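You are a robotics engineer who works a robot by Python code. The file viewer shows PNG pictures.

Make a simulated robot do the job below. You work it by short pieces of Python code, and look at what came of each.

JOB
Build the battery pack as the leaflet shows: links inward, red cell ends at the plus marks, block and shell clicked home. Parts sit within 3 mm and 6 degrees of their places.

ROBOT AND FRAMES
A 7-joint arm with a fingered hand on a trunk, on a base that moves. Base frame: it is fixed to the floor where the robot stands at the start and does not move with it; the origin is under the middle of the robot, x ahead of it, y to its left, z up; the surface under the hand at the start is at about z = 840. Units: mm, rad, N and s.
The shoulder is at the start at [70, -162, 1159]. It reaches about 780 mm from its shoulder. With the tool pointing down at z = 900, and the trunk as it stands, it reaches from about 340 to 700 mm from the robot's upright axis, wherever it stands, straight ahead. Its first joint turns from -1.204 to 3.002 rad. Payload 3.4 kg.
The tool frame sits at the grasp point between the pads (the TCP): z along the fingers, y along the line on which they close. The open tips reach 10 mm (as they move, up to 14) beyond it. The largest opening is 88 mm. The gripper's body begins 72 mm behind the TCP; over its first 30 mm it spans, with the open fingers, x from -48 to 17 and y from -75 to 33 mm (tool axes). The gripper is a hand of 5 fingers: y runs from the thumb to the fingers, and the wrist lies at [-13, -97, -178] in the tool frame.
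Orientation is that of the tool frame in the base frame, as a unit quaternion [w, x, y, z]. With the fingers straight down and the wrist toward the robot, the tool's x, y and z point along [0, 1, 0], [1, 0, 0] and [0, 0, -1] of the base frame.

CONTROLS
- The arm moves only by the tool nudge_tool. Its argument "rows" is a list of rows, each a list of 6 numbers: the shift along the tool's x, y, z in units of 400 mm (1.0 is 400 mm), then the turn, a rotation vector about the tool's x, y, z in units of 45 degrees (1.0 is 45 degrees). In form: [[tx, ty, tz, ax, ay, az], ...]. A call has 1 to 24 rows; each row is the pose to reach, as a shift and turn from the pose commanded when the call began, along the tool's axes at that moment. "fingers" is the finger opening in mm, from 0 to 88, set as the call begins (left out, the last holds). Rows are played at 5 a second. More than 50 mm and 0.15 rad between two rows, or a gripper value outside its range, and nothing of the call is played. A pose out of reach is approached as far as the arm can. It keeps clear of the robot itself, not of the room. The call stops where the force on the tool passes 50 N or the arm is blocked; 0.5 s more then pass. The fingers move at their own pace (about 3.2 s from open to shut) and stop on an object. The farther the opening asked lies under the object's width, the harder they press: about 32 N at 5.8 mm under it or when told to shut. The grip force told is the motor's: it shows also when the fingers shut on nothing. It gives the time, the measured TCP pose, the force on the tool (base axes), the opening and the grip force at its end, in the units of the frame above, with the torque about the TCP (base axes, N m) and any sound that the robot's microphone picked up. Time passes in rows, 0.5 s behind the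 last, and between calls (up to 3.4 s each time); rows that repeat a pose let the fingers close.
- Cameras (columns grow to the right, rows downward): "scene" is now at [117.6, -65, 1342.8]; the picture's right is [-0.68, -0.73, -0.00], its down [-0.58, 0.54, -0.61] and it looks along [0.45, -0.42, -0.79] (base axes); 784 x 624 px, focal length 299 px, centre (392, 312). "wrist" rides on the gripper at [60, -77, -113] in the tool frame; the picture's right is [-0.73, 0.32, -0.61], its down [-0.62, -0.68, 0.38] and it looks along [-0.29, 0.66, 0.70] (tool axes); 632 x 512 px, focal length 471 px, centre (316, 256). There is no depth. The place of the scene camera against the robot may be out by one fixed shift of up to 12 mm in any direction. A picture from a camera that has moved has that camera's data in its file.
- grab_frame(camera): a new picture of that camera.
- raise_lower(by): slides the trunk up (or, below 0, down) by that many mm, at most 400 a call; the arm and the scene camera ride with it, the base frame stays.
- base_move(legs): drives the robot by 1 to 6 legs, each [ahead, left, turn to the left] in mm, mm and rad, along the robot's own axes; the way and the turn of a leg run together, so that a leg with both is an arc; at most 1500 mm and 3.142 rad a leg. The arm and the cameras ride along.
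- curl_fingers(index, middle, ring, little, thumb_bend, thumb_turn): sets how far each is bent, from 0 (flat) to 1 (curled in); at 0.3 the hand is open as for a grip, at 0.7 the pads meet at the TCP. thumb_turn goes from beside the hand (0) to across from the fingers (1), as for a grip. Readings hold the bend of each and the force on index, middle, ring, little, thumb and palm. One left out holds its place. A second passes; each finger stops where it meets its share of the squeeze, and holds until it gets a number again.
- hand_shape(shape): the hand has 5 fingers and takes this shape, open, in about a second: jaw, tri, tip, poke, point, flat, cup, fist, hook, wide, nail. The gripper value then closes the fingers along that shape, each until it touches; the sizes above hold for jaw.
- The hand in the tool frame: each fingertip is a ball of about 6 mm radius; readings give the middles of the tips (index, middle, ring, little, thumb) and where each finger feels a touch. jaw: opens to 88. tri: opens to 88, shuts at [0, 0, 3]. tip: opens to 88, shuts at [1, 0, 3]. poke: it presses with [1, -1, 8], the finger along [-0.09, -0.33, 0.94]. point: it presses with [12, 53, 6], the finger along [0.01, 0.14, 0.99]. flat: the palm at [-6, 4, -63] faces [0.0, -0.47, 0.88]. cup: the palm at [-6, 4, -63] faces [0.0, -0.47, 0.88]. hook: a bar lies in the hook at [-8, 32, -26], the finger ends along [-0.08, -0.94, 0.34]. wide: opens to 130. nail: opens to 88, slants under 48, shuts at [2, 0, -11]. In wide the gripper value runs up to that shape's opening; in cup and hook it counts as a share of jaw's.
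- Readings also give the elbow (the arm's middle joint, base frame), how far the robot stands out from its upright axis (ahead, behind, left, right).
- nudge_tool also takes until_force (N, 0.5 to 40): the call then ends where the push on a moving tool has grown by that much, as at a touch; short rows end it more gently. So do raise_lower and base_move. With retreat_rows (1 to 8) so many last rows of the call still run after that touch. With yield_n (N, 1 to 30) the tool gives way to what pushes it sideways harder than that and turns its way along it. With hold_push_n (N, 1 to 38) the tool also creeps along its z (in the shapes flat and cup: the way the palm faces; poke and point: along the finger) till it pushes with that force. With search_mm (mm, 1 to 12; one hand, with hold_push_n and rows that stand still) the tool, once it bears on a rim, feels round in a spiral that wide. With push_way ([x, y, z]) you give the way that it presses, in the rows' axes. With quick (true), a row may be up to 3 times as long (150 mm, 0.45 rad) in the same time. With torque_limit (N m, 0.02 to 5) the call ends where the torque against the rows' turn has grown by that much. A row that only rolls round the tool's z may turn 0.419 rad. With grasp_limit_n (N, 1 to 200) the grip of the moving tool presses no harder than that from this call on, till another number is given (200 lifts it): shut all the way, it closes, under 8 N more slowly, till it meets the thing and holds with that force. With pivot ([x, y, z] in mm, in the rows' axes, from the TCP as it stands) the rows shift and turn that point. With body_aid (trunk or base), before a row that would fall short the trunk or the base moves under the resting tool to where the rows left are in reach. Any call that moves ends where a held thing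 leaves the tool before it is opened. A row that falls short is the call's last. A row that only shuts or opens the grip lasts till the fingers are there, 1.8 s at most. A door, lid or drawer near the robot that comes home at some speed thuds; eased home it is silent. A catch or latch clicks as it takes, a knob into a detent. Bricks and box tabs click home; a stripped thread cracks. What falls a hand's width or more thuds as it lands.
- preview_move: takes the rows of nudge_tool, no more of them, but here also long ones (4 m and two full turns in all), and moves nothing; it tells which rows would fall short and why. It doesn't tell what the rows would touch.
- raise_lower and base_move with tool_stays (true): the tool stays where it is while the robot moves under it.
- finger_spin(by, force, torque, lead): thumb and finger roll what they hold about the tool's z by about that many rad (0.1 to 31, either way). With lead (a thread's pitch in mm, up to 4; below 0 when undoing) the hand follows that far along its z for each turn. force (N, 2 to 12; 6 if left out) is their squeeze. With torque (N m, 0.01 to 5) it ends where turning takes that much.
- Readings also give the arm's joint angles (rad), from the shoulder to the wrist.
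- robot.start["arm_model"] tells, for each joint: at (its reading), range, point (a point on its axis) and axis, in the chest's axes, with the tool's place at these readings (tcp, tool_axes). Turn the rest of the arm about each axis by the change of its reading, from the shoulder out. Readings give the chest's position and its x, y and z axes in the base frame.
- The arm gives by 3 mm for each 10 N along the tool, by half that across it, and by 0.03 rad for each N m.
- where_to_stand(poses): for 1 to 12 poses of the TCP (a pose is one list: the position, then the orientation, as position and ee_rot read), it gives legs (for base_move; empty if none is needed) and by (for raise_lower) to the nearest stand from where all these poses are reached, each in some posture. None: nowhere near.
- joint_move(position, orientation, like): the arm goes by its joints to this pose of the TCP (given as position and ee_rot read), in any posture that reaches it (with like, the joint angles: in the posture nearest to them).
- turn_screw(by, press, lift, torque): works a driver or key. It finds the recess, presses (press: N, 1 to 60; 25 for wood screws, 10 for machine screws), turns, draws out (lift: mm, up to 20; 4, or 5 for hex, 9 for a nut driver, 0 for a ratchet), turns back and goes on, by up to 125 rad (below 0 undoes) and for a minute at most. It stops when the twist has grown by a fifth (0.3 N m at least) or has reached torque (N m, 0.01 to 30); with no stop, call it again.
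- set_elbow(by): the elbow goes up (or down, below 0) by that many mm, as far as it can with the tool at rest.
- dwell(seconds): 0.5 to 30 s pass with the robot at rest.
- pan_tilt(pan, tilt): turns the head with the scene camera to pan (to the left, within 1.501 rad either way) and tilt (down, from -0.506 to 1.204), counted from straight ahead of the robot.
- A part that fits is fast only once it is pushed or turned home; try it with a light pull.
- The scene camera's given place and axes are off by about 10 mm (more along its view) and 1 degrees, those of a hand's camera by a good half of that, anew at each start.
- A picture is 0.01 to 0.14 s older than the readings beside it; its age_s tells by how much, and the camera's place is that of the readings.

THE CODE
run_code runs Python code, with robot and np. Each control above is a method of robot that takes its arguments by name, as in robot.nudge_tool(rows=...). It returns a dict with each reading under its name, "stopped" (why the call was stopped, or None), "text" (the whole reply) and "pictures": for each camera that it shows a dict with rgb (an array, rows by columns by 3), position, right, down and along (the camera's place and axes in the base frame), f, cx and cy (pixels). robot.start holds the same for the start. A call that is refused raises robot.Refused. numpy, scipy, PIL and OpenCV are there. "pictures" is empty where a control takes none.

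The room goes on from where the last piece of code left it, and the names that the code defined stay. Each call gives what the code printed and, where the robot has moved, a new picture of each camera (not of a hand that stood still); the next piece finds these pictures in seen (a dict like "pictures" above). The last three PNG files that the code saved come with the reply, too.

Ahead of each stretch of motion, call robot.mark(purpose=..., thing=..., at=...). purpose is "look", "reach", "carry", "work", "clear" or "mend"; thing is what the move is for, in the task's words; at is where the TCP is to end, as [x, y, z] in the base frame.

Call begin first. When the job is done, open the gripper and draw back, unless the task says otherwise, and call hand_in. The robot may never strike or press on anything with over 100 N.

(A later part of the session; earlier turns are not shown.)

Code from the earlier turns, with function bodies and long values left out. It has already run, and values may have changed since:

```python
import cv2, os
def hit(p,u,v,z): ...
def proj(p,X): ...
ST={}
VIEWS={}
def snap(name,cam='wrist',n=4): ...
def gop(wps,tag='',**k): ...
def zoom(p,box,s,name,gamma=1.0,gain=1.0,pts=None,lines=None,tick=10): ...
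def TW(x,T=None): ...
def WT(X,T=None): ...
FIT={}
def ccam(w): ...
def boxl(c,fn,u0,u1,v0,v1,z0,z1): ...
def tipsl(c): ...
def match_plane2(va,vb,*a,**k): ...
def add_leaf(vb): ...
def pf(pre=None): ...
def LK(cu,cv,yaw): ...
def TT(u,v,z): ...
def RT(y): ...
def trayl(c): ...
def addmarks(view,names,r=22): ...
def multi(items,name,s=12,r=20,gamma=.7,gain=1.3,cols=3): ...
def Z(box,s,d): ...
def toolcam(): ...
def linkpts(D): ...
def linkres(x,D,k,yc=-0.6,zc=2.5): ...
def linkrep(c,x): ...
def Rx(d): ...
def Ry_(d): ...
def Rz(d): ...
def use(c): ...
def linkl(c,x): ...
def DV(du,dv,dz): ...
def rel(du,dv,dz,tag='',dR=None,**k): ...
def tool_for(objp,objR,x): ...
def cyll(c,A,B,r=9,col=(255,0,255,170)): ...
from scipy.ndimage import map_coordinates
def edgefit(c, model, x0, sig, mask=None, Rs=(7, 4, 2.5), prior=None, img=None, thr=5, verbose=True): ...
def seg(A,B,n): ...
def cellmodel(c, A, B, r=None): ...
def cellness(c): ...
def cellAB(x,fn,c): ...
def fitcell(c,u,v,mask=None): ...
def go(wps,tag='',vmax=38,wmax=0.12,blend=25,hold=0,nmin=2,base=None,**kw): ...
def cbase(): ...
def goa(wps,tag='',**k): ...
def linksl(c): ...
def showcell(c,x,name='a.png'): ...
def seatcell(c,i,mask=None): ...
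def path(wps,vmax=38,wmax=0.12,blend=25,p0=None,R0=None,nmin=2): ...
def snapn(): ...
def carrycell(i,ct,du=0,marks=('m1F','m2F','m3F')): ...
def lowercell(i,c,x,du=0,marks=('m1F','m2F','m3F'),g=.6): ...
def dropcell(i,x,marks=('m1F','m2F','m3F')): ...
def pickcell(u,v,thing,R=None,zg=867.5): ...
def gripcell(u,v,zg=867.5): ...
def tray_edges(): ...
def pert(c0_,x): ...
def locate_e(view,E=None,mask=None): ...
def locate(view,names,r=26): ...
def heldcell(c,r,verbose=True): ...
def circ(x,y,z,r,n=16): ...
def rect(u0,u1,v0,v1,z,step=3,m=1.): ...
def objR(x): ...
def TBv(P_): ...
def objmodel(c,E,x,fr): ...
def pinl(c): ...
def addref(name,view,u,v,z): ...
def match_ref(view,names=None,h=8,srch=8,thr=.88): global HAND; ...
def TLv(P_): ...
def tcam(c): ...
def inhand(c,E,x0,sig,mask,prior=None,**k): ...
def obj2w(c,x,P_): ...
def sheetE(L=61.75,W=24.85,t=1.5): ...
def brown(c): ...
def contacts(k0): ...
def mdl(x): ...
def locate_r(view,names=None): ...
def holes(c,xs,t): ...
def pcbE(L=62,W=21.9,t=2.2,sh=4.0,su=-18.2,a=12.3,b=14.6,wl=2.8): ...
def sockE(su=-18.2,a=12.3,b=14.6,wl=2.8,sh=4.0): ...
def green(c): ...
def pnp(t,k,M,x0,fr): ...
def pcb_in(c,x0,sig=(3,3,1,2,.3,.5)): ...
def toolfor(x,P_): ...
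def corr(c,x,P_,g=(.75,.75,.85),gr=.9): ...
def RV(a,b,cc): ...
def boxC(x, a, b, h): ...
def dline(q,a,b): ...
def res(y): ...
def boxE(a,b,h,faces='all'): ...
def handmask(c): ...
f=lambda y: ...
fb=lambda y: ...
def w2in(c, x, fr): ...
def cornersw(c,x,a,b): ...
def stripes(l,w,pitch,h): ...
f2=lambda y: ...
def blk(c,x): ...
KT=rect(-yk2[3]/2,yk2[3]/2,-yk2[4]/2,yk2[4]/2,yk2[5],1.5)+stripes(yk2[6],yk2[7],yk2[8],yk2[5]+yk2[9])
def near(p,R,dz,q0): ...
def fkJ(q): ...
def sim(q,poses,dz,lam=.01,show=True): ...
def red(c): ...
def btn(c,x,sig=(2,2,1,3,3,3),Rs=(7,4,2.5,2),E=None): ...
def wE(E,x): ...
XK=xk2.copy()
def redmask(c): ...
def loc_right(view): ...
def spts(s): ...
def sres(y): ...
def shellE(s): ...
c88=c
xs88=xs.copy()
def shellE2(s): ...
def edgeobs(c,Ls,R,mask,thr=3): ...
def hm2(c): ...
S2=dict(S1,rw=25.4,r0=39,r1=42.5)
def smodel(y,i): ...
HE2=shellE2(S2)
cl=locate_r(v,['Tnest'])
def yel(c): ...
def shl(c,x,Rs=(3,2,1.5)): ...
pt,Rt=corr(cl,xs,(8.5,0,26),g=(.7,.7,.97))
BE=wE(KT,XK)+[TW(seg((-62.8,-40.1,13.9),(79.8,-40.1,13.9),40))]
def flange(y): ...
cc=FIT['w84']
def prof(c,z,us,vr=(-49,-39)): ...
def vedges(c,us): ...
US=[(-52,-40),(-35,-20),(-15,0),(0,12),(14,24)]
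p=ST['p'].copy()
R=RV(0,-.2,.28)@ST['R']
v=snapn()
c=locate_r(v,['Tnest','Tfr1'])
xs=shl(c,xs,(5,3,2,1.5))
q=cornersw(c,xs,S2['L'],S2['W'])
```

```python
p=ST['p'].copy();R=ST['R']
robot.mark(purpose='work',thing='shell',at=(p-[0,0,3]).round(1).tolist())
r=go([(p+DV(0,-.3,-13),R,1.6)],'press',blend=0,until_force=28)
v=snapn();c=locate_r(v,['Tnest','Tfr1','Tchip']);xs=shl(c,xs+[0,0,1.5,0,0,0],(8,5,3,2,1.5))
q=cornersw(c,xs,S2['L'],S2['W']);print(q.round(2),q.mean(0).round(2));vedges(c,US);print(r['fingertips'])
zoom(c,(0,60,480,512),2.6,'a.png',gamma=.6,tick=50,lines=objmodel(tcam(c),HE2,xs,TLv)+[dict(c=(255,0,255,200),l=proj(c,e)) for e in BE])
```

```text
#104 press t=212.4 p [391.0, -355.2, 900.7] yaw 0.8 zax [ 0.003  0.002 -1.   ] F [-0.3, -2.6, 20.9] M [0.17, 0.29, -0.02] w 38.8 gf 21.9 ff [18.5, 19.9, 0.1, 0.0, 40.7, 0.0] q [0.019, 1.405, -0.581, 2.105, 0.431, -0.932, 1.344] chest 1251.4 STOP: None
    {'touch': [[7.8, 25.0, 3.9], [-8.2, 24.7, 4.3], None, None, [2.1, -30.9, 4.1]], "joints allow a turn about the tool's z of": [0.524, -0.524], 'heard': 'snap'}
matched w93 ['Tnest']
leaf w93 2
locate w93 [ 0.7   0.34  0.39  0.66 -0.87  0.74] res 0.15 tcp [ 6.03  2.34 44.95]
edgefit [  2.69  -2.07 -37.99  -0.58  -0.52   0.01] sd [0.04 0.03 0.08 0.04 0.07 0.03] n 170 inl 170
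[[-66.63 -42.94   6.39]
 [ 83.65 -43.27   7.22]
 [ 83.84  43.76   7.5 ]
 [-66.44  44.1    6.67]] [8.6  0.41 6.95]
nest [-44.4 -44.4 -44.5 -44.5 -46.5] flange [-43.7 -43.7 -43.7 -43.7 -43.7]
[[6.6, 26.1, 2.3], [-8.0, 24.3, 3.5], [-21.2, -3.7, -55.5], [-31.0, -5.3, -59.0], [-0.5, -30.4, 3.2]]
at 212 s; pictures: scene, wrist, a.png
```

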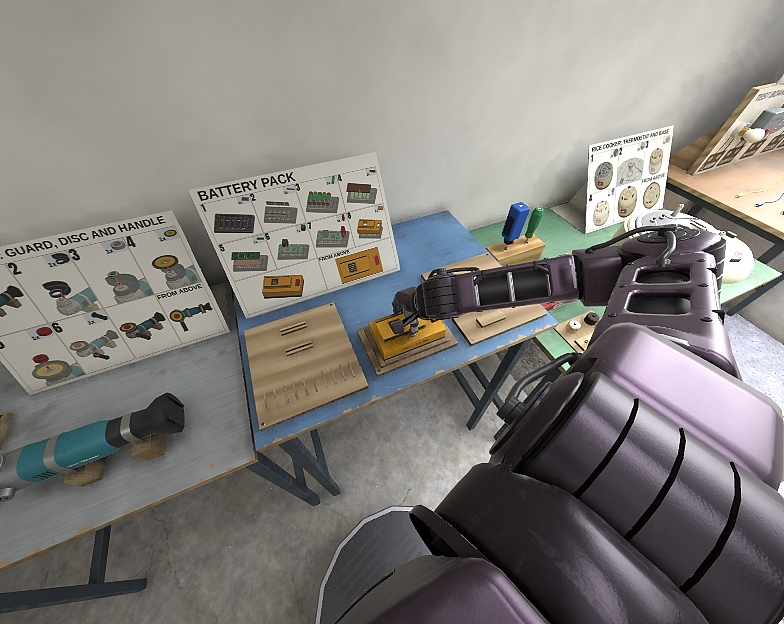

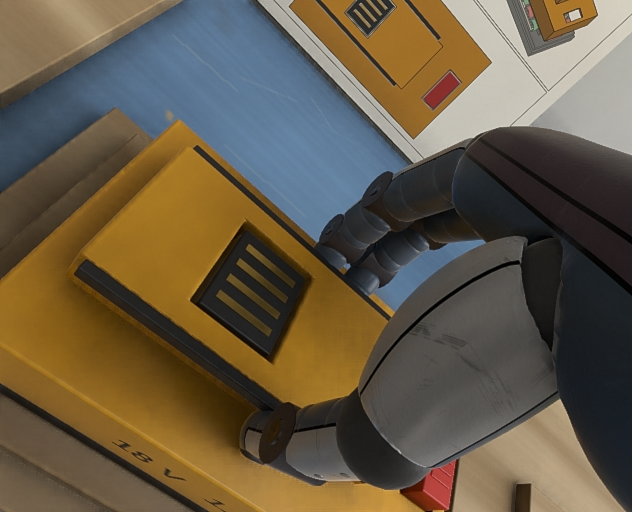

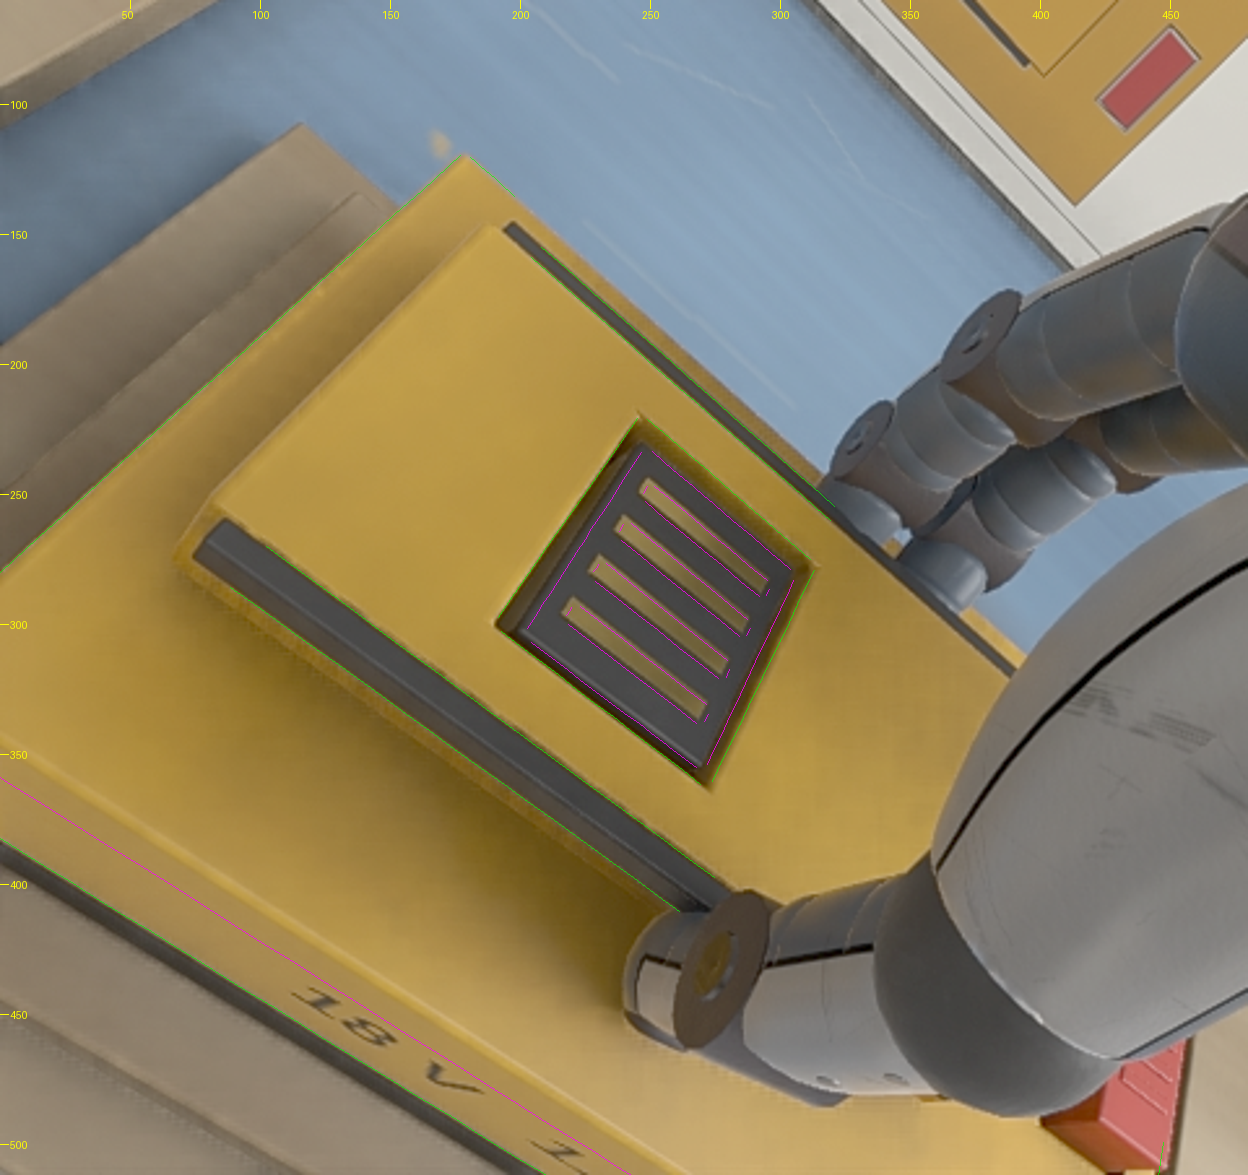

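```python
r=go([(ST['p']+DV(0,0.2,13.0),ST['R'],3)],'light pull',blend=0,hold=3)
v=snapn();c=locate_r(v,['Tnest','Tfr1','Tchip']);xs=shl(c,xs,(8,5,3,2,1.5))
q=cornersw(c,xs,S2['L'],S2['W']);print(q.round(2),q.mean(0).round(2))
def blk_rel(cc,x):
    fr=lambda P_:TLv(x[:3]+np.asarray(P_)@objR(x).T);t=tcam(cc)
    return edgefit(t,lambda y:objmodel(t,KT[4:],y,fr),np.array([-26.3,0.1,16.3,0.5,0,0]),np.array([.1,.1,2,1,.3,.3]),thr=1.5,Rs=(3,2,1.5))
blk_rel(c,xs);blk_rel(FIT['w93'],shl(FIT['w93'],xs,(5,3,2,1.5)))
zoom(c,(0,60,480,512),2.6,'a.png',gamma=.6,tick=50,lines=objmodel(tcam(c),HE2,xs,TLv)+[dict(c=(255,0,255,200),l=proj(c,e)) for e in BE])
```

```text
#105 light pull t=214.2 p [391.0, -356.1, 903.4] yaw 0.8 zax [-0.003  0.    -1.   ] F [-0.3, -0.2, -5.4] M [-0.01, 0.02, 0.02] w 38.4 gf 22.2 ff [14.2, 18.7, 0.0, 0.1, 24.3, 0.0] q [0.014, 1.421, -0.578, 2.126, 0.435, -0.941, 1.358] chest 1252.0 STOP: None
    {'mean force': [0.11, -0.01, -4.46], 'touch': [[7.9, 25.1, 0.9], [-7.7, 23.5, 4.5], None, None, [1.5, -27.9, 0.1]], "joints allow a turn about the tool's z of": [0.349, -0.524]}
matched w94 ['Tnest']
leaf w94 2
locate w94 [ 0.16  0.44 -0.19  0.73  1.05  1.55] res 0.07 tcp [ 6.63  1.61 47.22]
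edgefit [  2.27  -1.9  -38.22  -0.53  -0.09  -0.  ] sd [0.04 0.03 0.08 0.04 0.08 0.03] n 170 inl 170
[[-66.27 -43.87   9.06]
 [ 84.02 -43.95   9.25]
 [ 84.06  43.09   8.97]
 [-66.22  43.17   8.78]] [ 8.9  -0.39  9.01]
edgefit [-26.33   0.2   16.4    0.71   0.29  -0.3 ] sd [0.08 0.09 0.12 0.16 0.16 0.14] n 80 inl 80
edgefit [  2.69  -2.07 -38.01  -0.59  -0.51  -0.01] sd [0.04 0.03 0.08 0.04 0.08 0.03] n 170 inl 170
edgefit [-26.33   0.2   16.47   0.7    0.28  -0.29] sd [0.08 0.09 0.12 0.16 0.16 0.14] n 80 inl 80
at 214 s; pictures: scene, wrist, a.png
```

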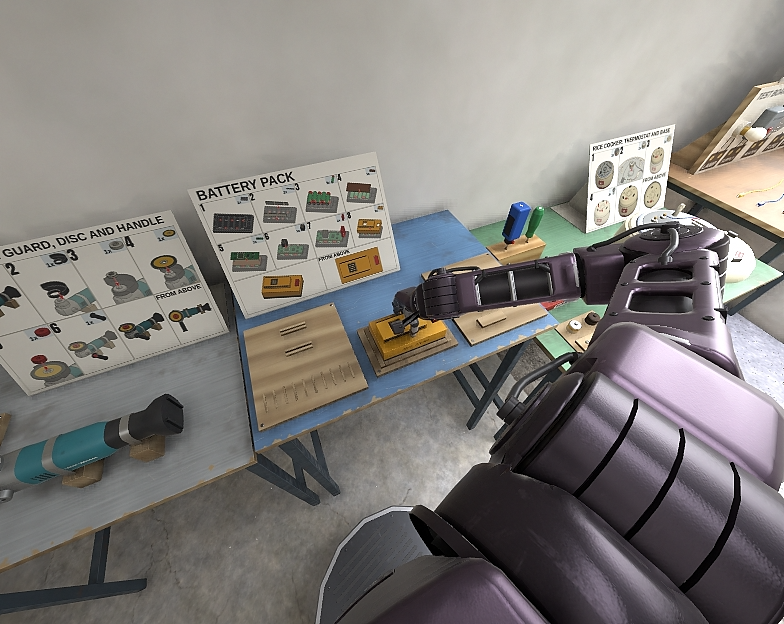

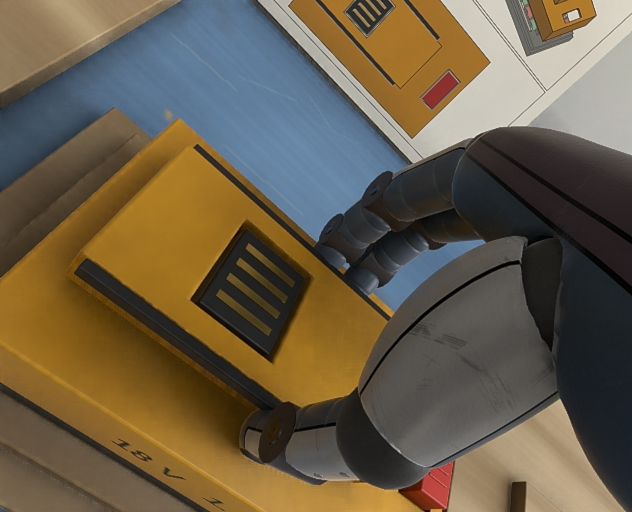

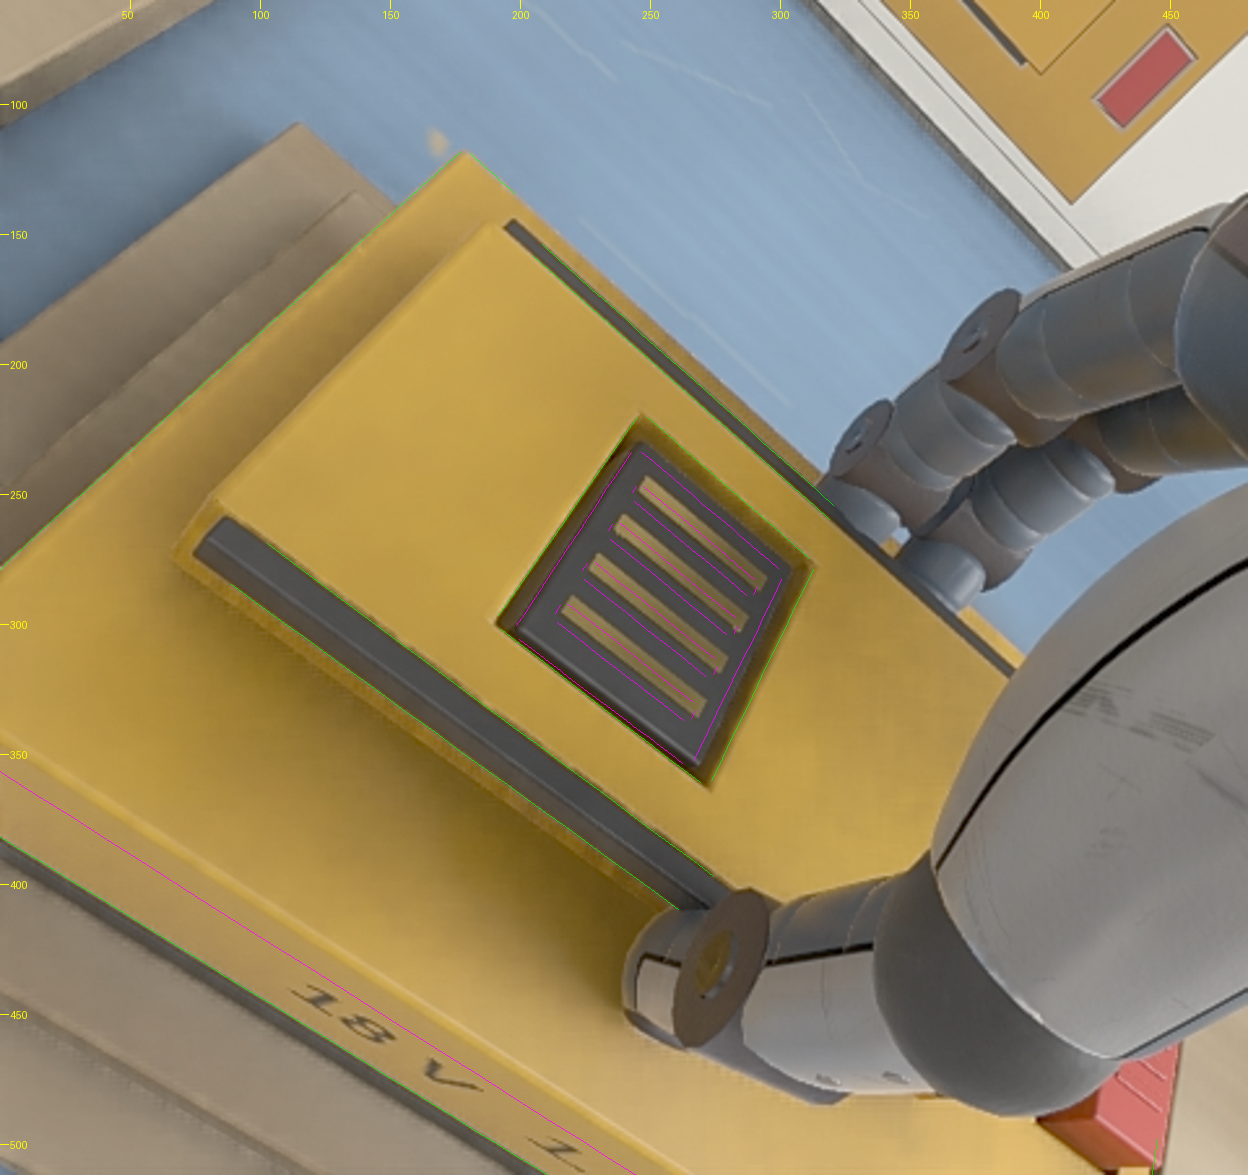

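```python
r=go([(ST['p']+DV(0,0.2,-3.8),ST['R'],1.5)],'set back',blend=0)
robot.mark(purpose='clear',thing='shell',at=(ST['p']+DV(25,-15,110)).round(1).tolist())
r=rel(0,0,0.3,'release',fingers=64)
print(r['fingertips'])
```

```text
#106 set back t=215.2 p [390.1, -355.6, 900.0] yaw 0.8 zax [ 0.003 -0.    -1.   ] F [0.0, -0.6, 1.6] M [-0.02, -0.02, 0.04] w 38.6 gf 21.2 ff [14.4, 20.7, 0.1, 0.0, 26.7, 0.0] q [0.012, 1.414, -0.579, 2.117, 0.424, -0.935, 1.358] chest 1252.6 STOP: None
    {'touch': [[8.4, 25.0, 1.7], [-7.9, 23.4, 5.9], None, None, [0.7, -28.5, 0.8]], "joints allow a turn about the tool's z of": [0.524, -0.524]}
#107 release t=216.9 p [389.7, -355.9, 900.4] yaw 0.7 zax [-0.001  0.002 -1.   ] F [-1.2, -0.5, 2.0] M [-0.04, -0.02, 0.02] w 61.0 gf 17.3 ff [0.1, 3.1, 0.0, 0.1, 5.6, 0.1] q [0.014, 1.415, -0.579, 2.117, 0.431, -0.935, 1.356] chest 1252.6 STOP: None
    {'touch': [None, [-4.0, 42.0, 10.3], None, None, [0.1, -30.2, 3.3]], "joints allow a turn about the tool's z of": [0.524, -0.524]}
[[6.0, 33.9, 5.0], [-6.8, 41.4, 3.1], [-20.5, -5.4, -47.8], [-31.3, -6.8, -53.1], [0.4, -31.8, 3.2]]
at 217 s; pictures: scene, wrist
```

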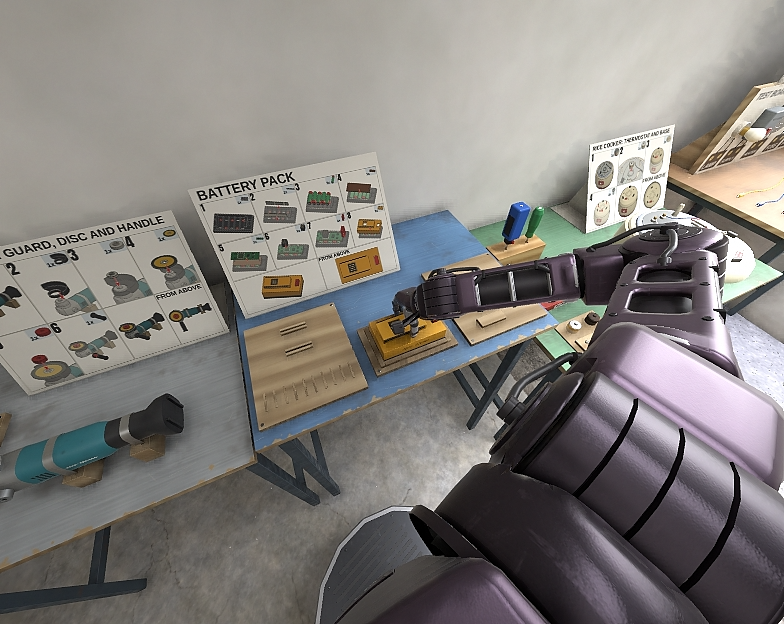

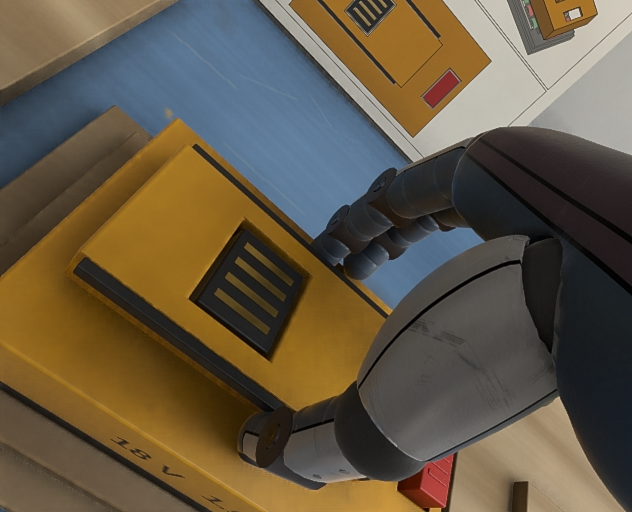

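```python
r=go([(ST['p']+DV(0,-2.5,1.5),ST['R'],1.0)],'free thumb',blend=0,fingers=78)
print(r['fingertips'])
```

```text
#108 free thumb t=219.6 p [390.0, -355.0, 902.5] yaw 0.7 zax [-0.001  0.002 -1.   ] F [-0.7, 0.8, 0.7] M [-0.01, 0.01, 0.01] w 76.3 gf 0.0 ff [0.0, 0.0, 0.0, 0.1, 0.0, 0.0] q [0.01, 1.419, -0.579, 2.126, 0.428, -0.939, 1.363] chest 1252.5 STOP: None
    {"joints allow a turn about the tool's z of": [0.349, -0.524]}
[[7.7, 45.5, 2.7], [-7.3, 44.8, 3.6], [-21.0, -6.2, -47.0], [-30.9, -6.6, -52.2], [0.0, -44.7, 2.7]]
at 220 s; pictures: scene, wrist
```

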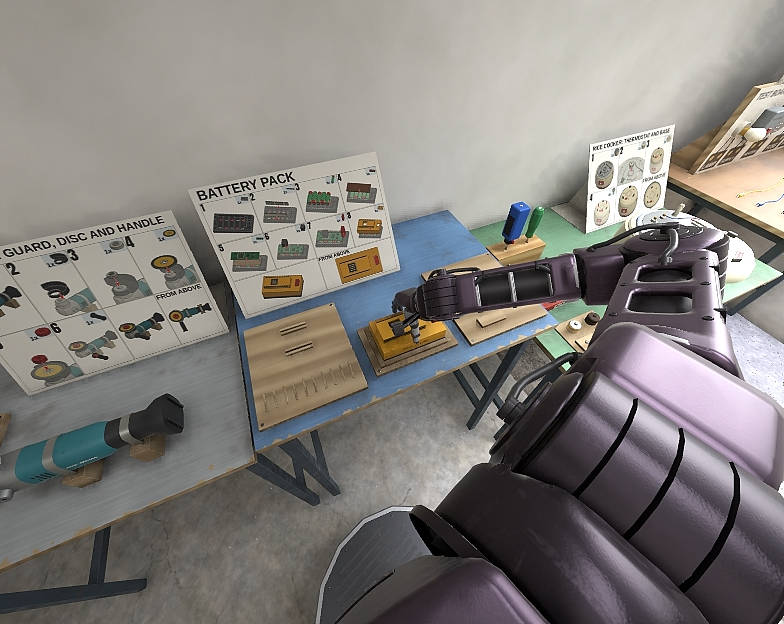

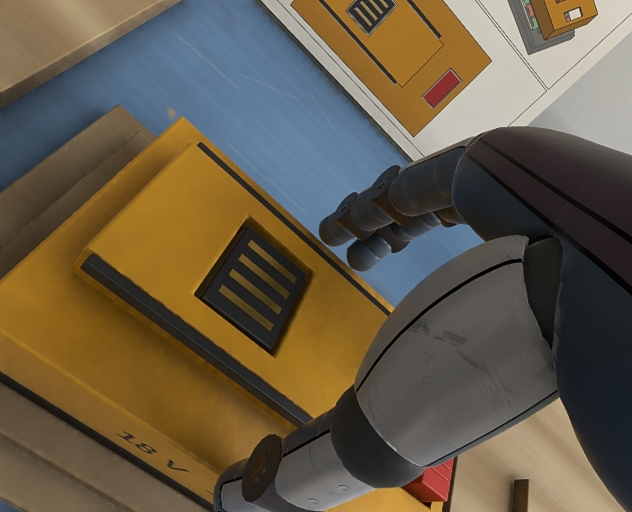

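```python
p=ST['p'].copy();R=ST['R'];tgt=TT(95,15,140)
robot.mark(purpose='clear',thing='battery pack',at=tgt.round(1).tolist())
r=gop([(p+[0,0,40],R,14),(tgt,R,28)],'draw back',blend=15)
v=snapn();c=ccam(VIEWS[v])
xf=edgefit(c,lambda x:objmodel(c,HE2,x,TW),np.array([8.5,0,7,0,0,0.]),np.array([2,2,2,1,1,1.]),mask=hm2(c),img=yel(c),thr=3,Rs=(5,3,2))
zoom(c,(0,130,340,512),3.2,'a.png',gamma=.7,tick=50)
sc=snap('s8','scene');zoom(sc,(230,190,630,440),3.5,'b.png',tick=50)
```

```text
#109 draw back t=221.8 p [374.1, -444.3, 994.9] yaw 0.7 zax [-0.001  0.002 -1.   ] F [-0.4, -0.3, 0.2] M [0.01, 0.04, 0.05] w 76.3 gf 0.1 ff [0.0, 0.1, 0.1, 0.0, 0.0, 0.1] q [0.042, 1.958, -0.719, 2.066, 0.686, -0.45, 1.447] chest 1252.5 STOP: None
    {"joints allow a turn about the tool's z of": [0.698, -2.269]}
edgefit [ 8.37  0.42  7.   -0.06 -0.02  0.03] sd [0.47 0.39 1.96 0.33 0.99 0.97] n 17 inl 17
at 222 s; pictures: scene, wrist, a.png, b.png
```

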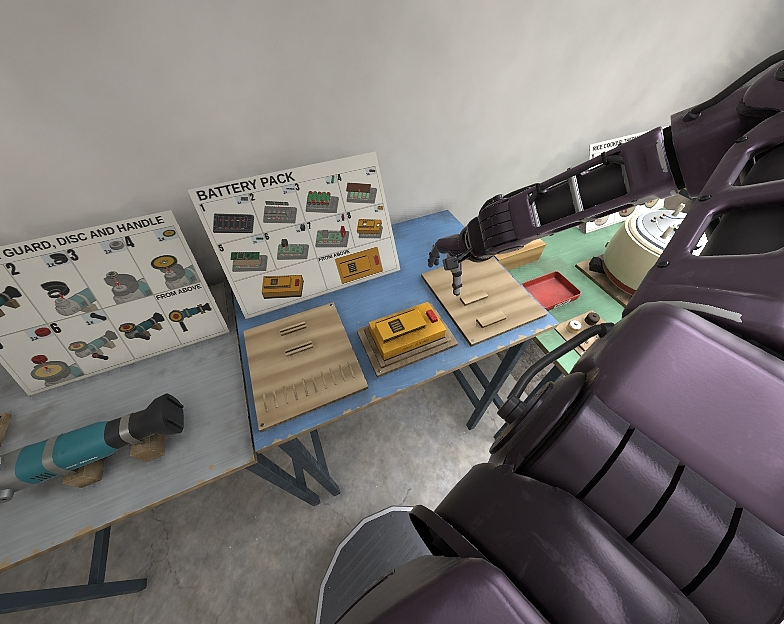

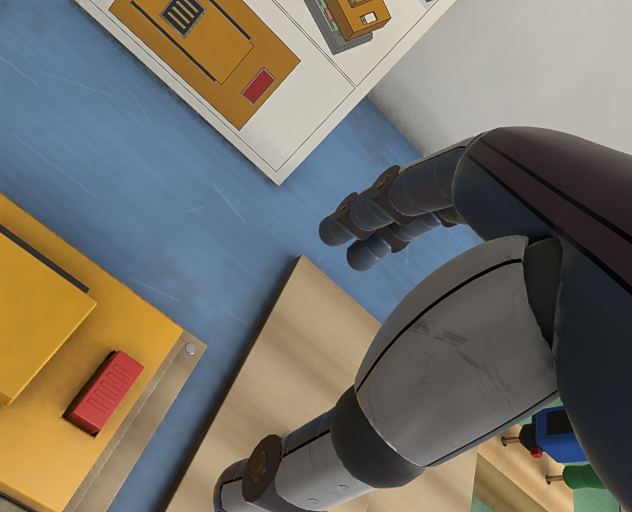

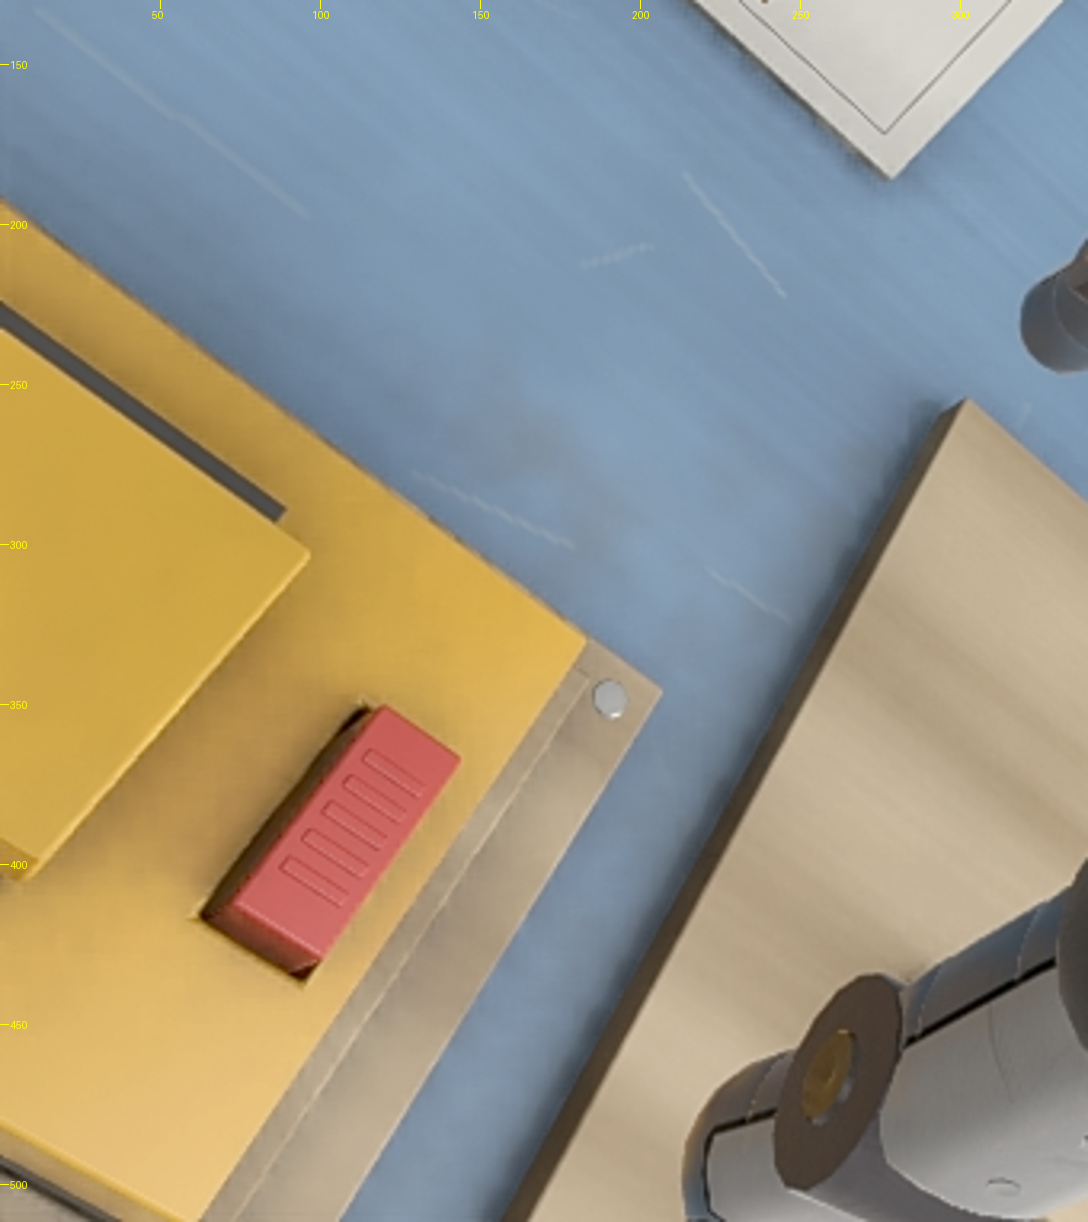

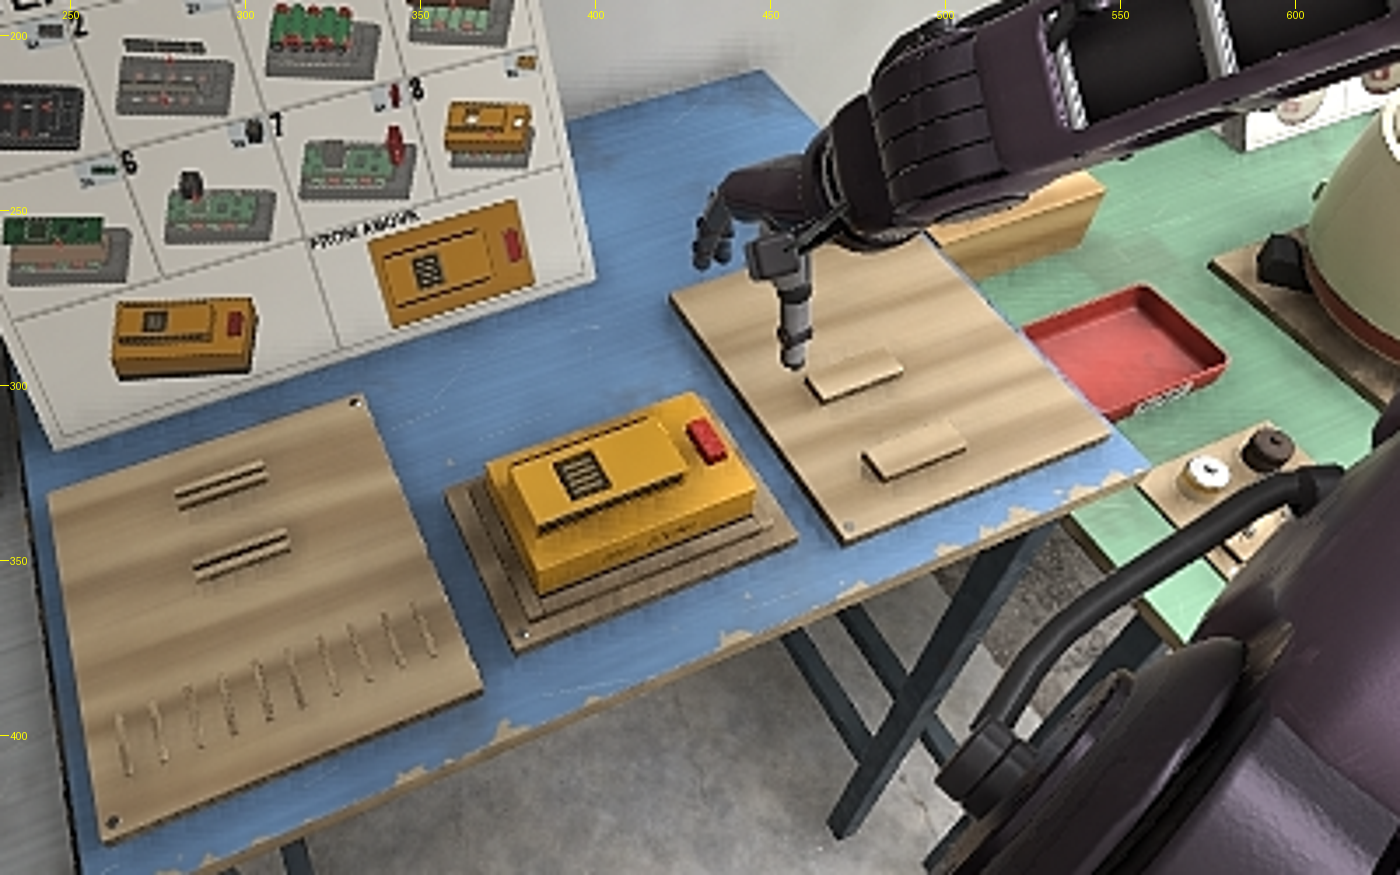

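Request:
hand_in()

```text
Handed in.
```

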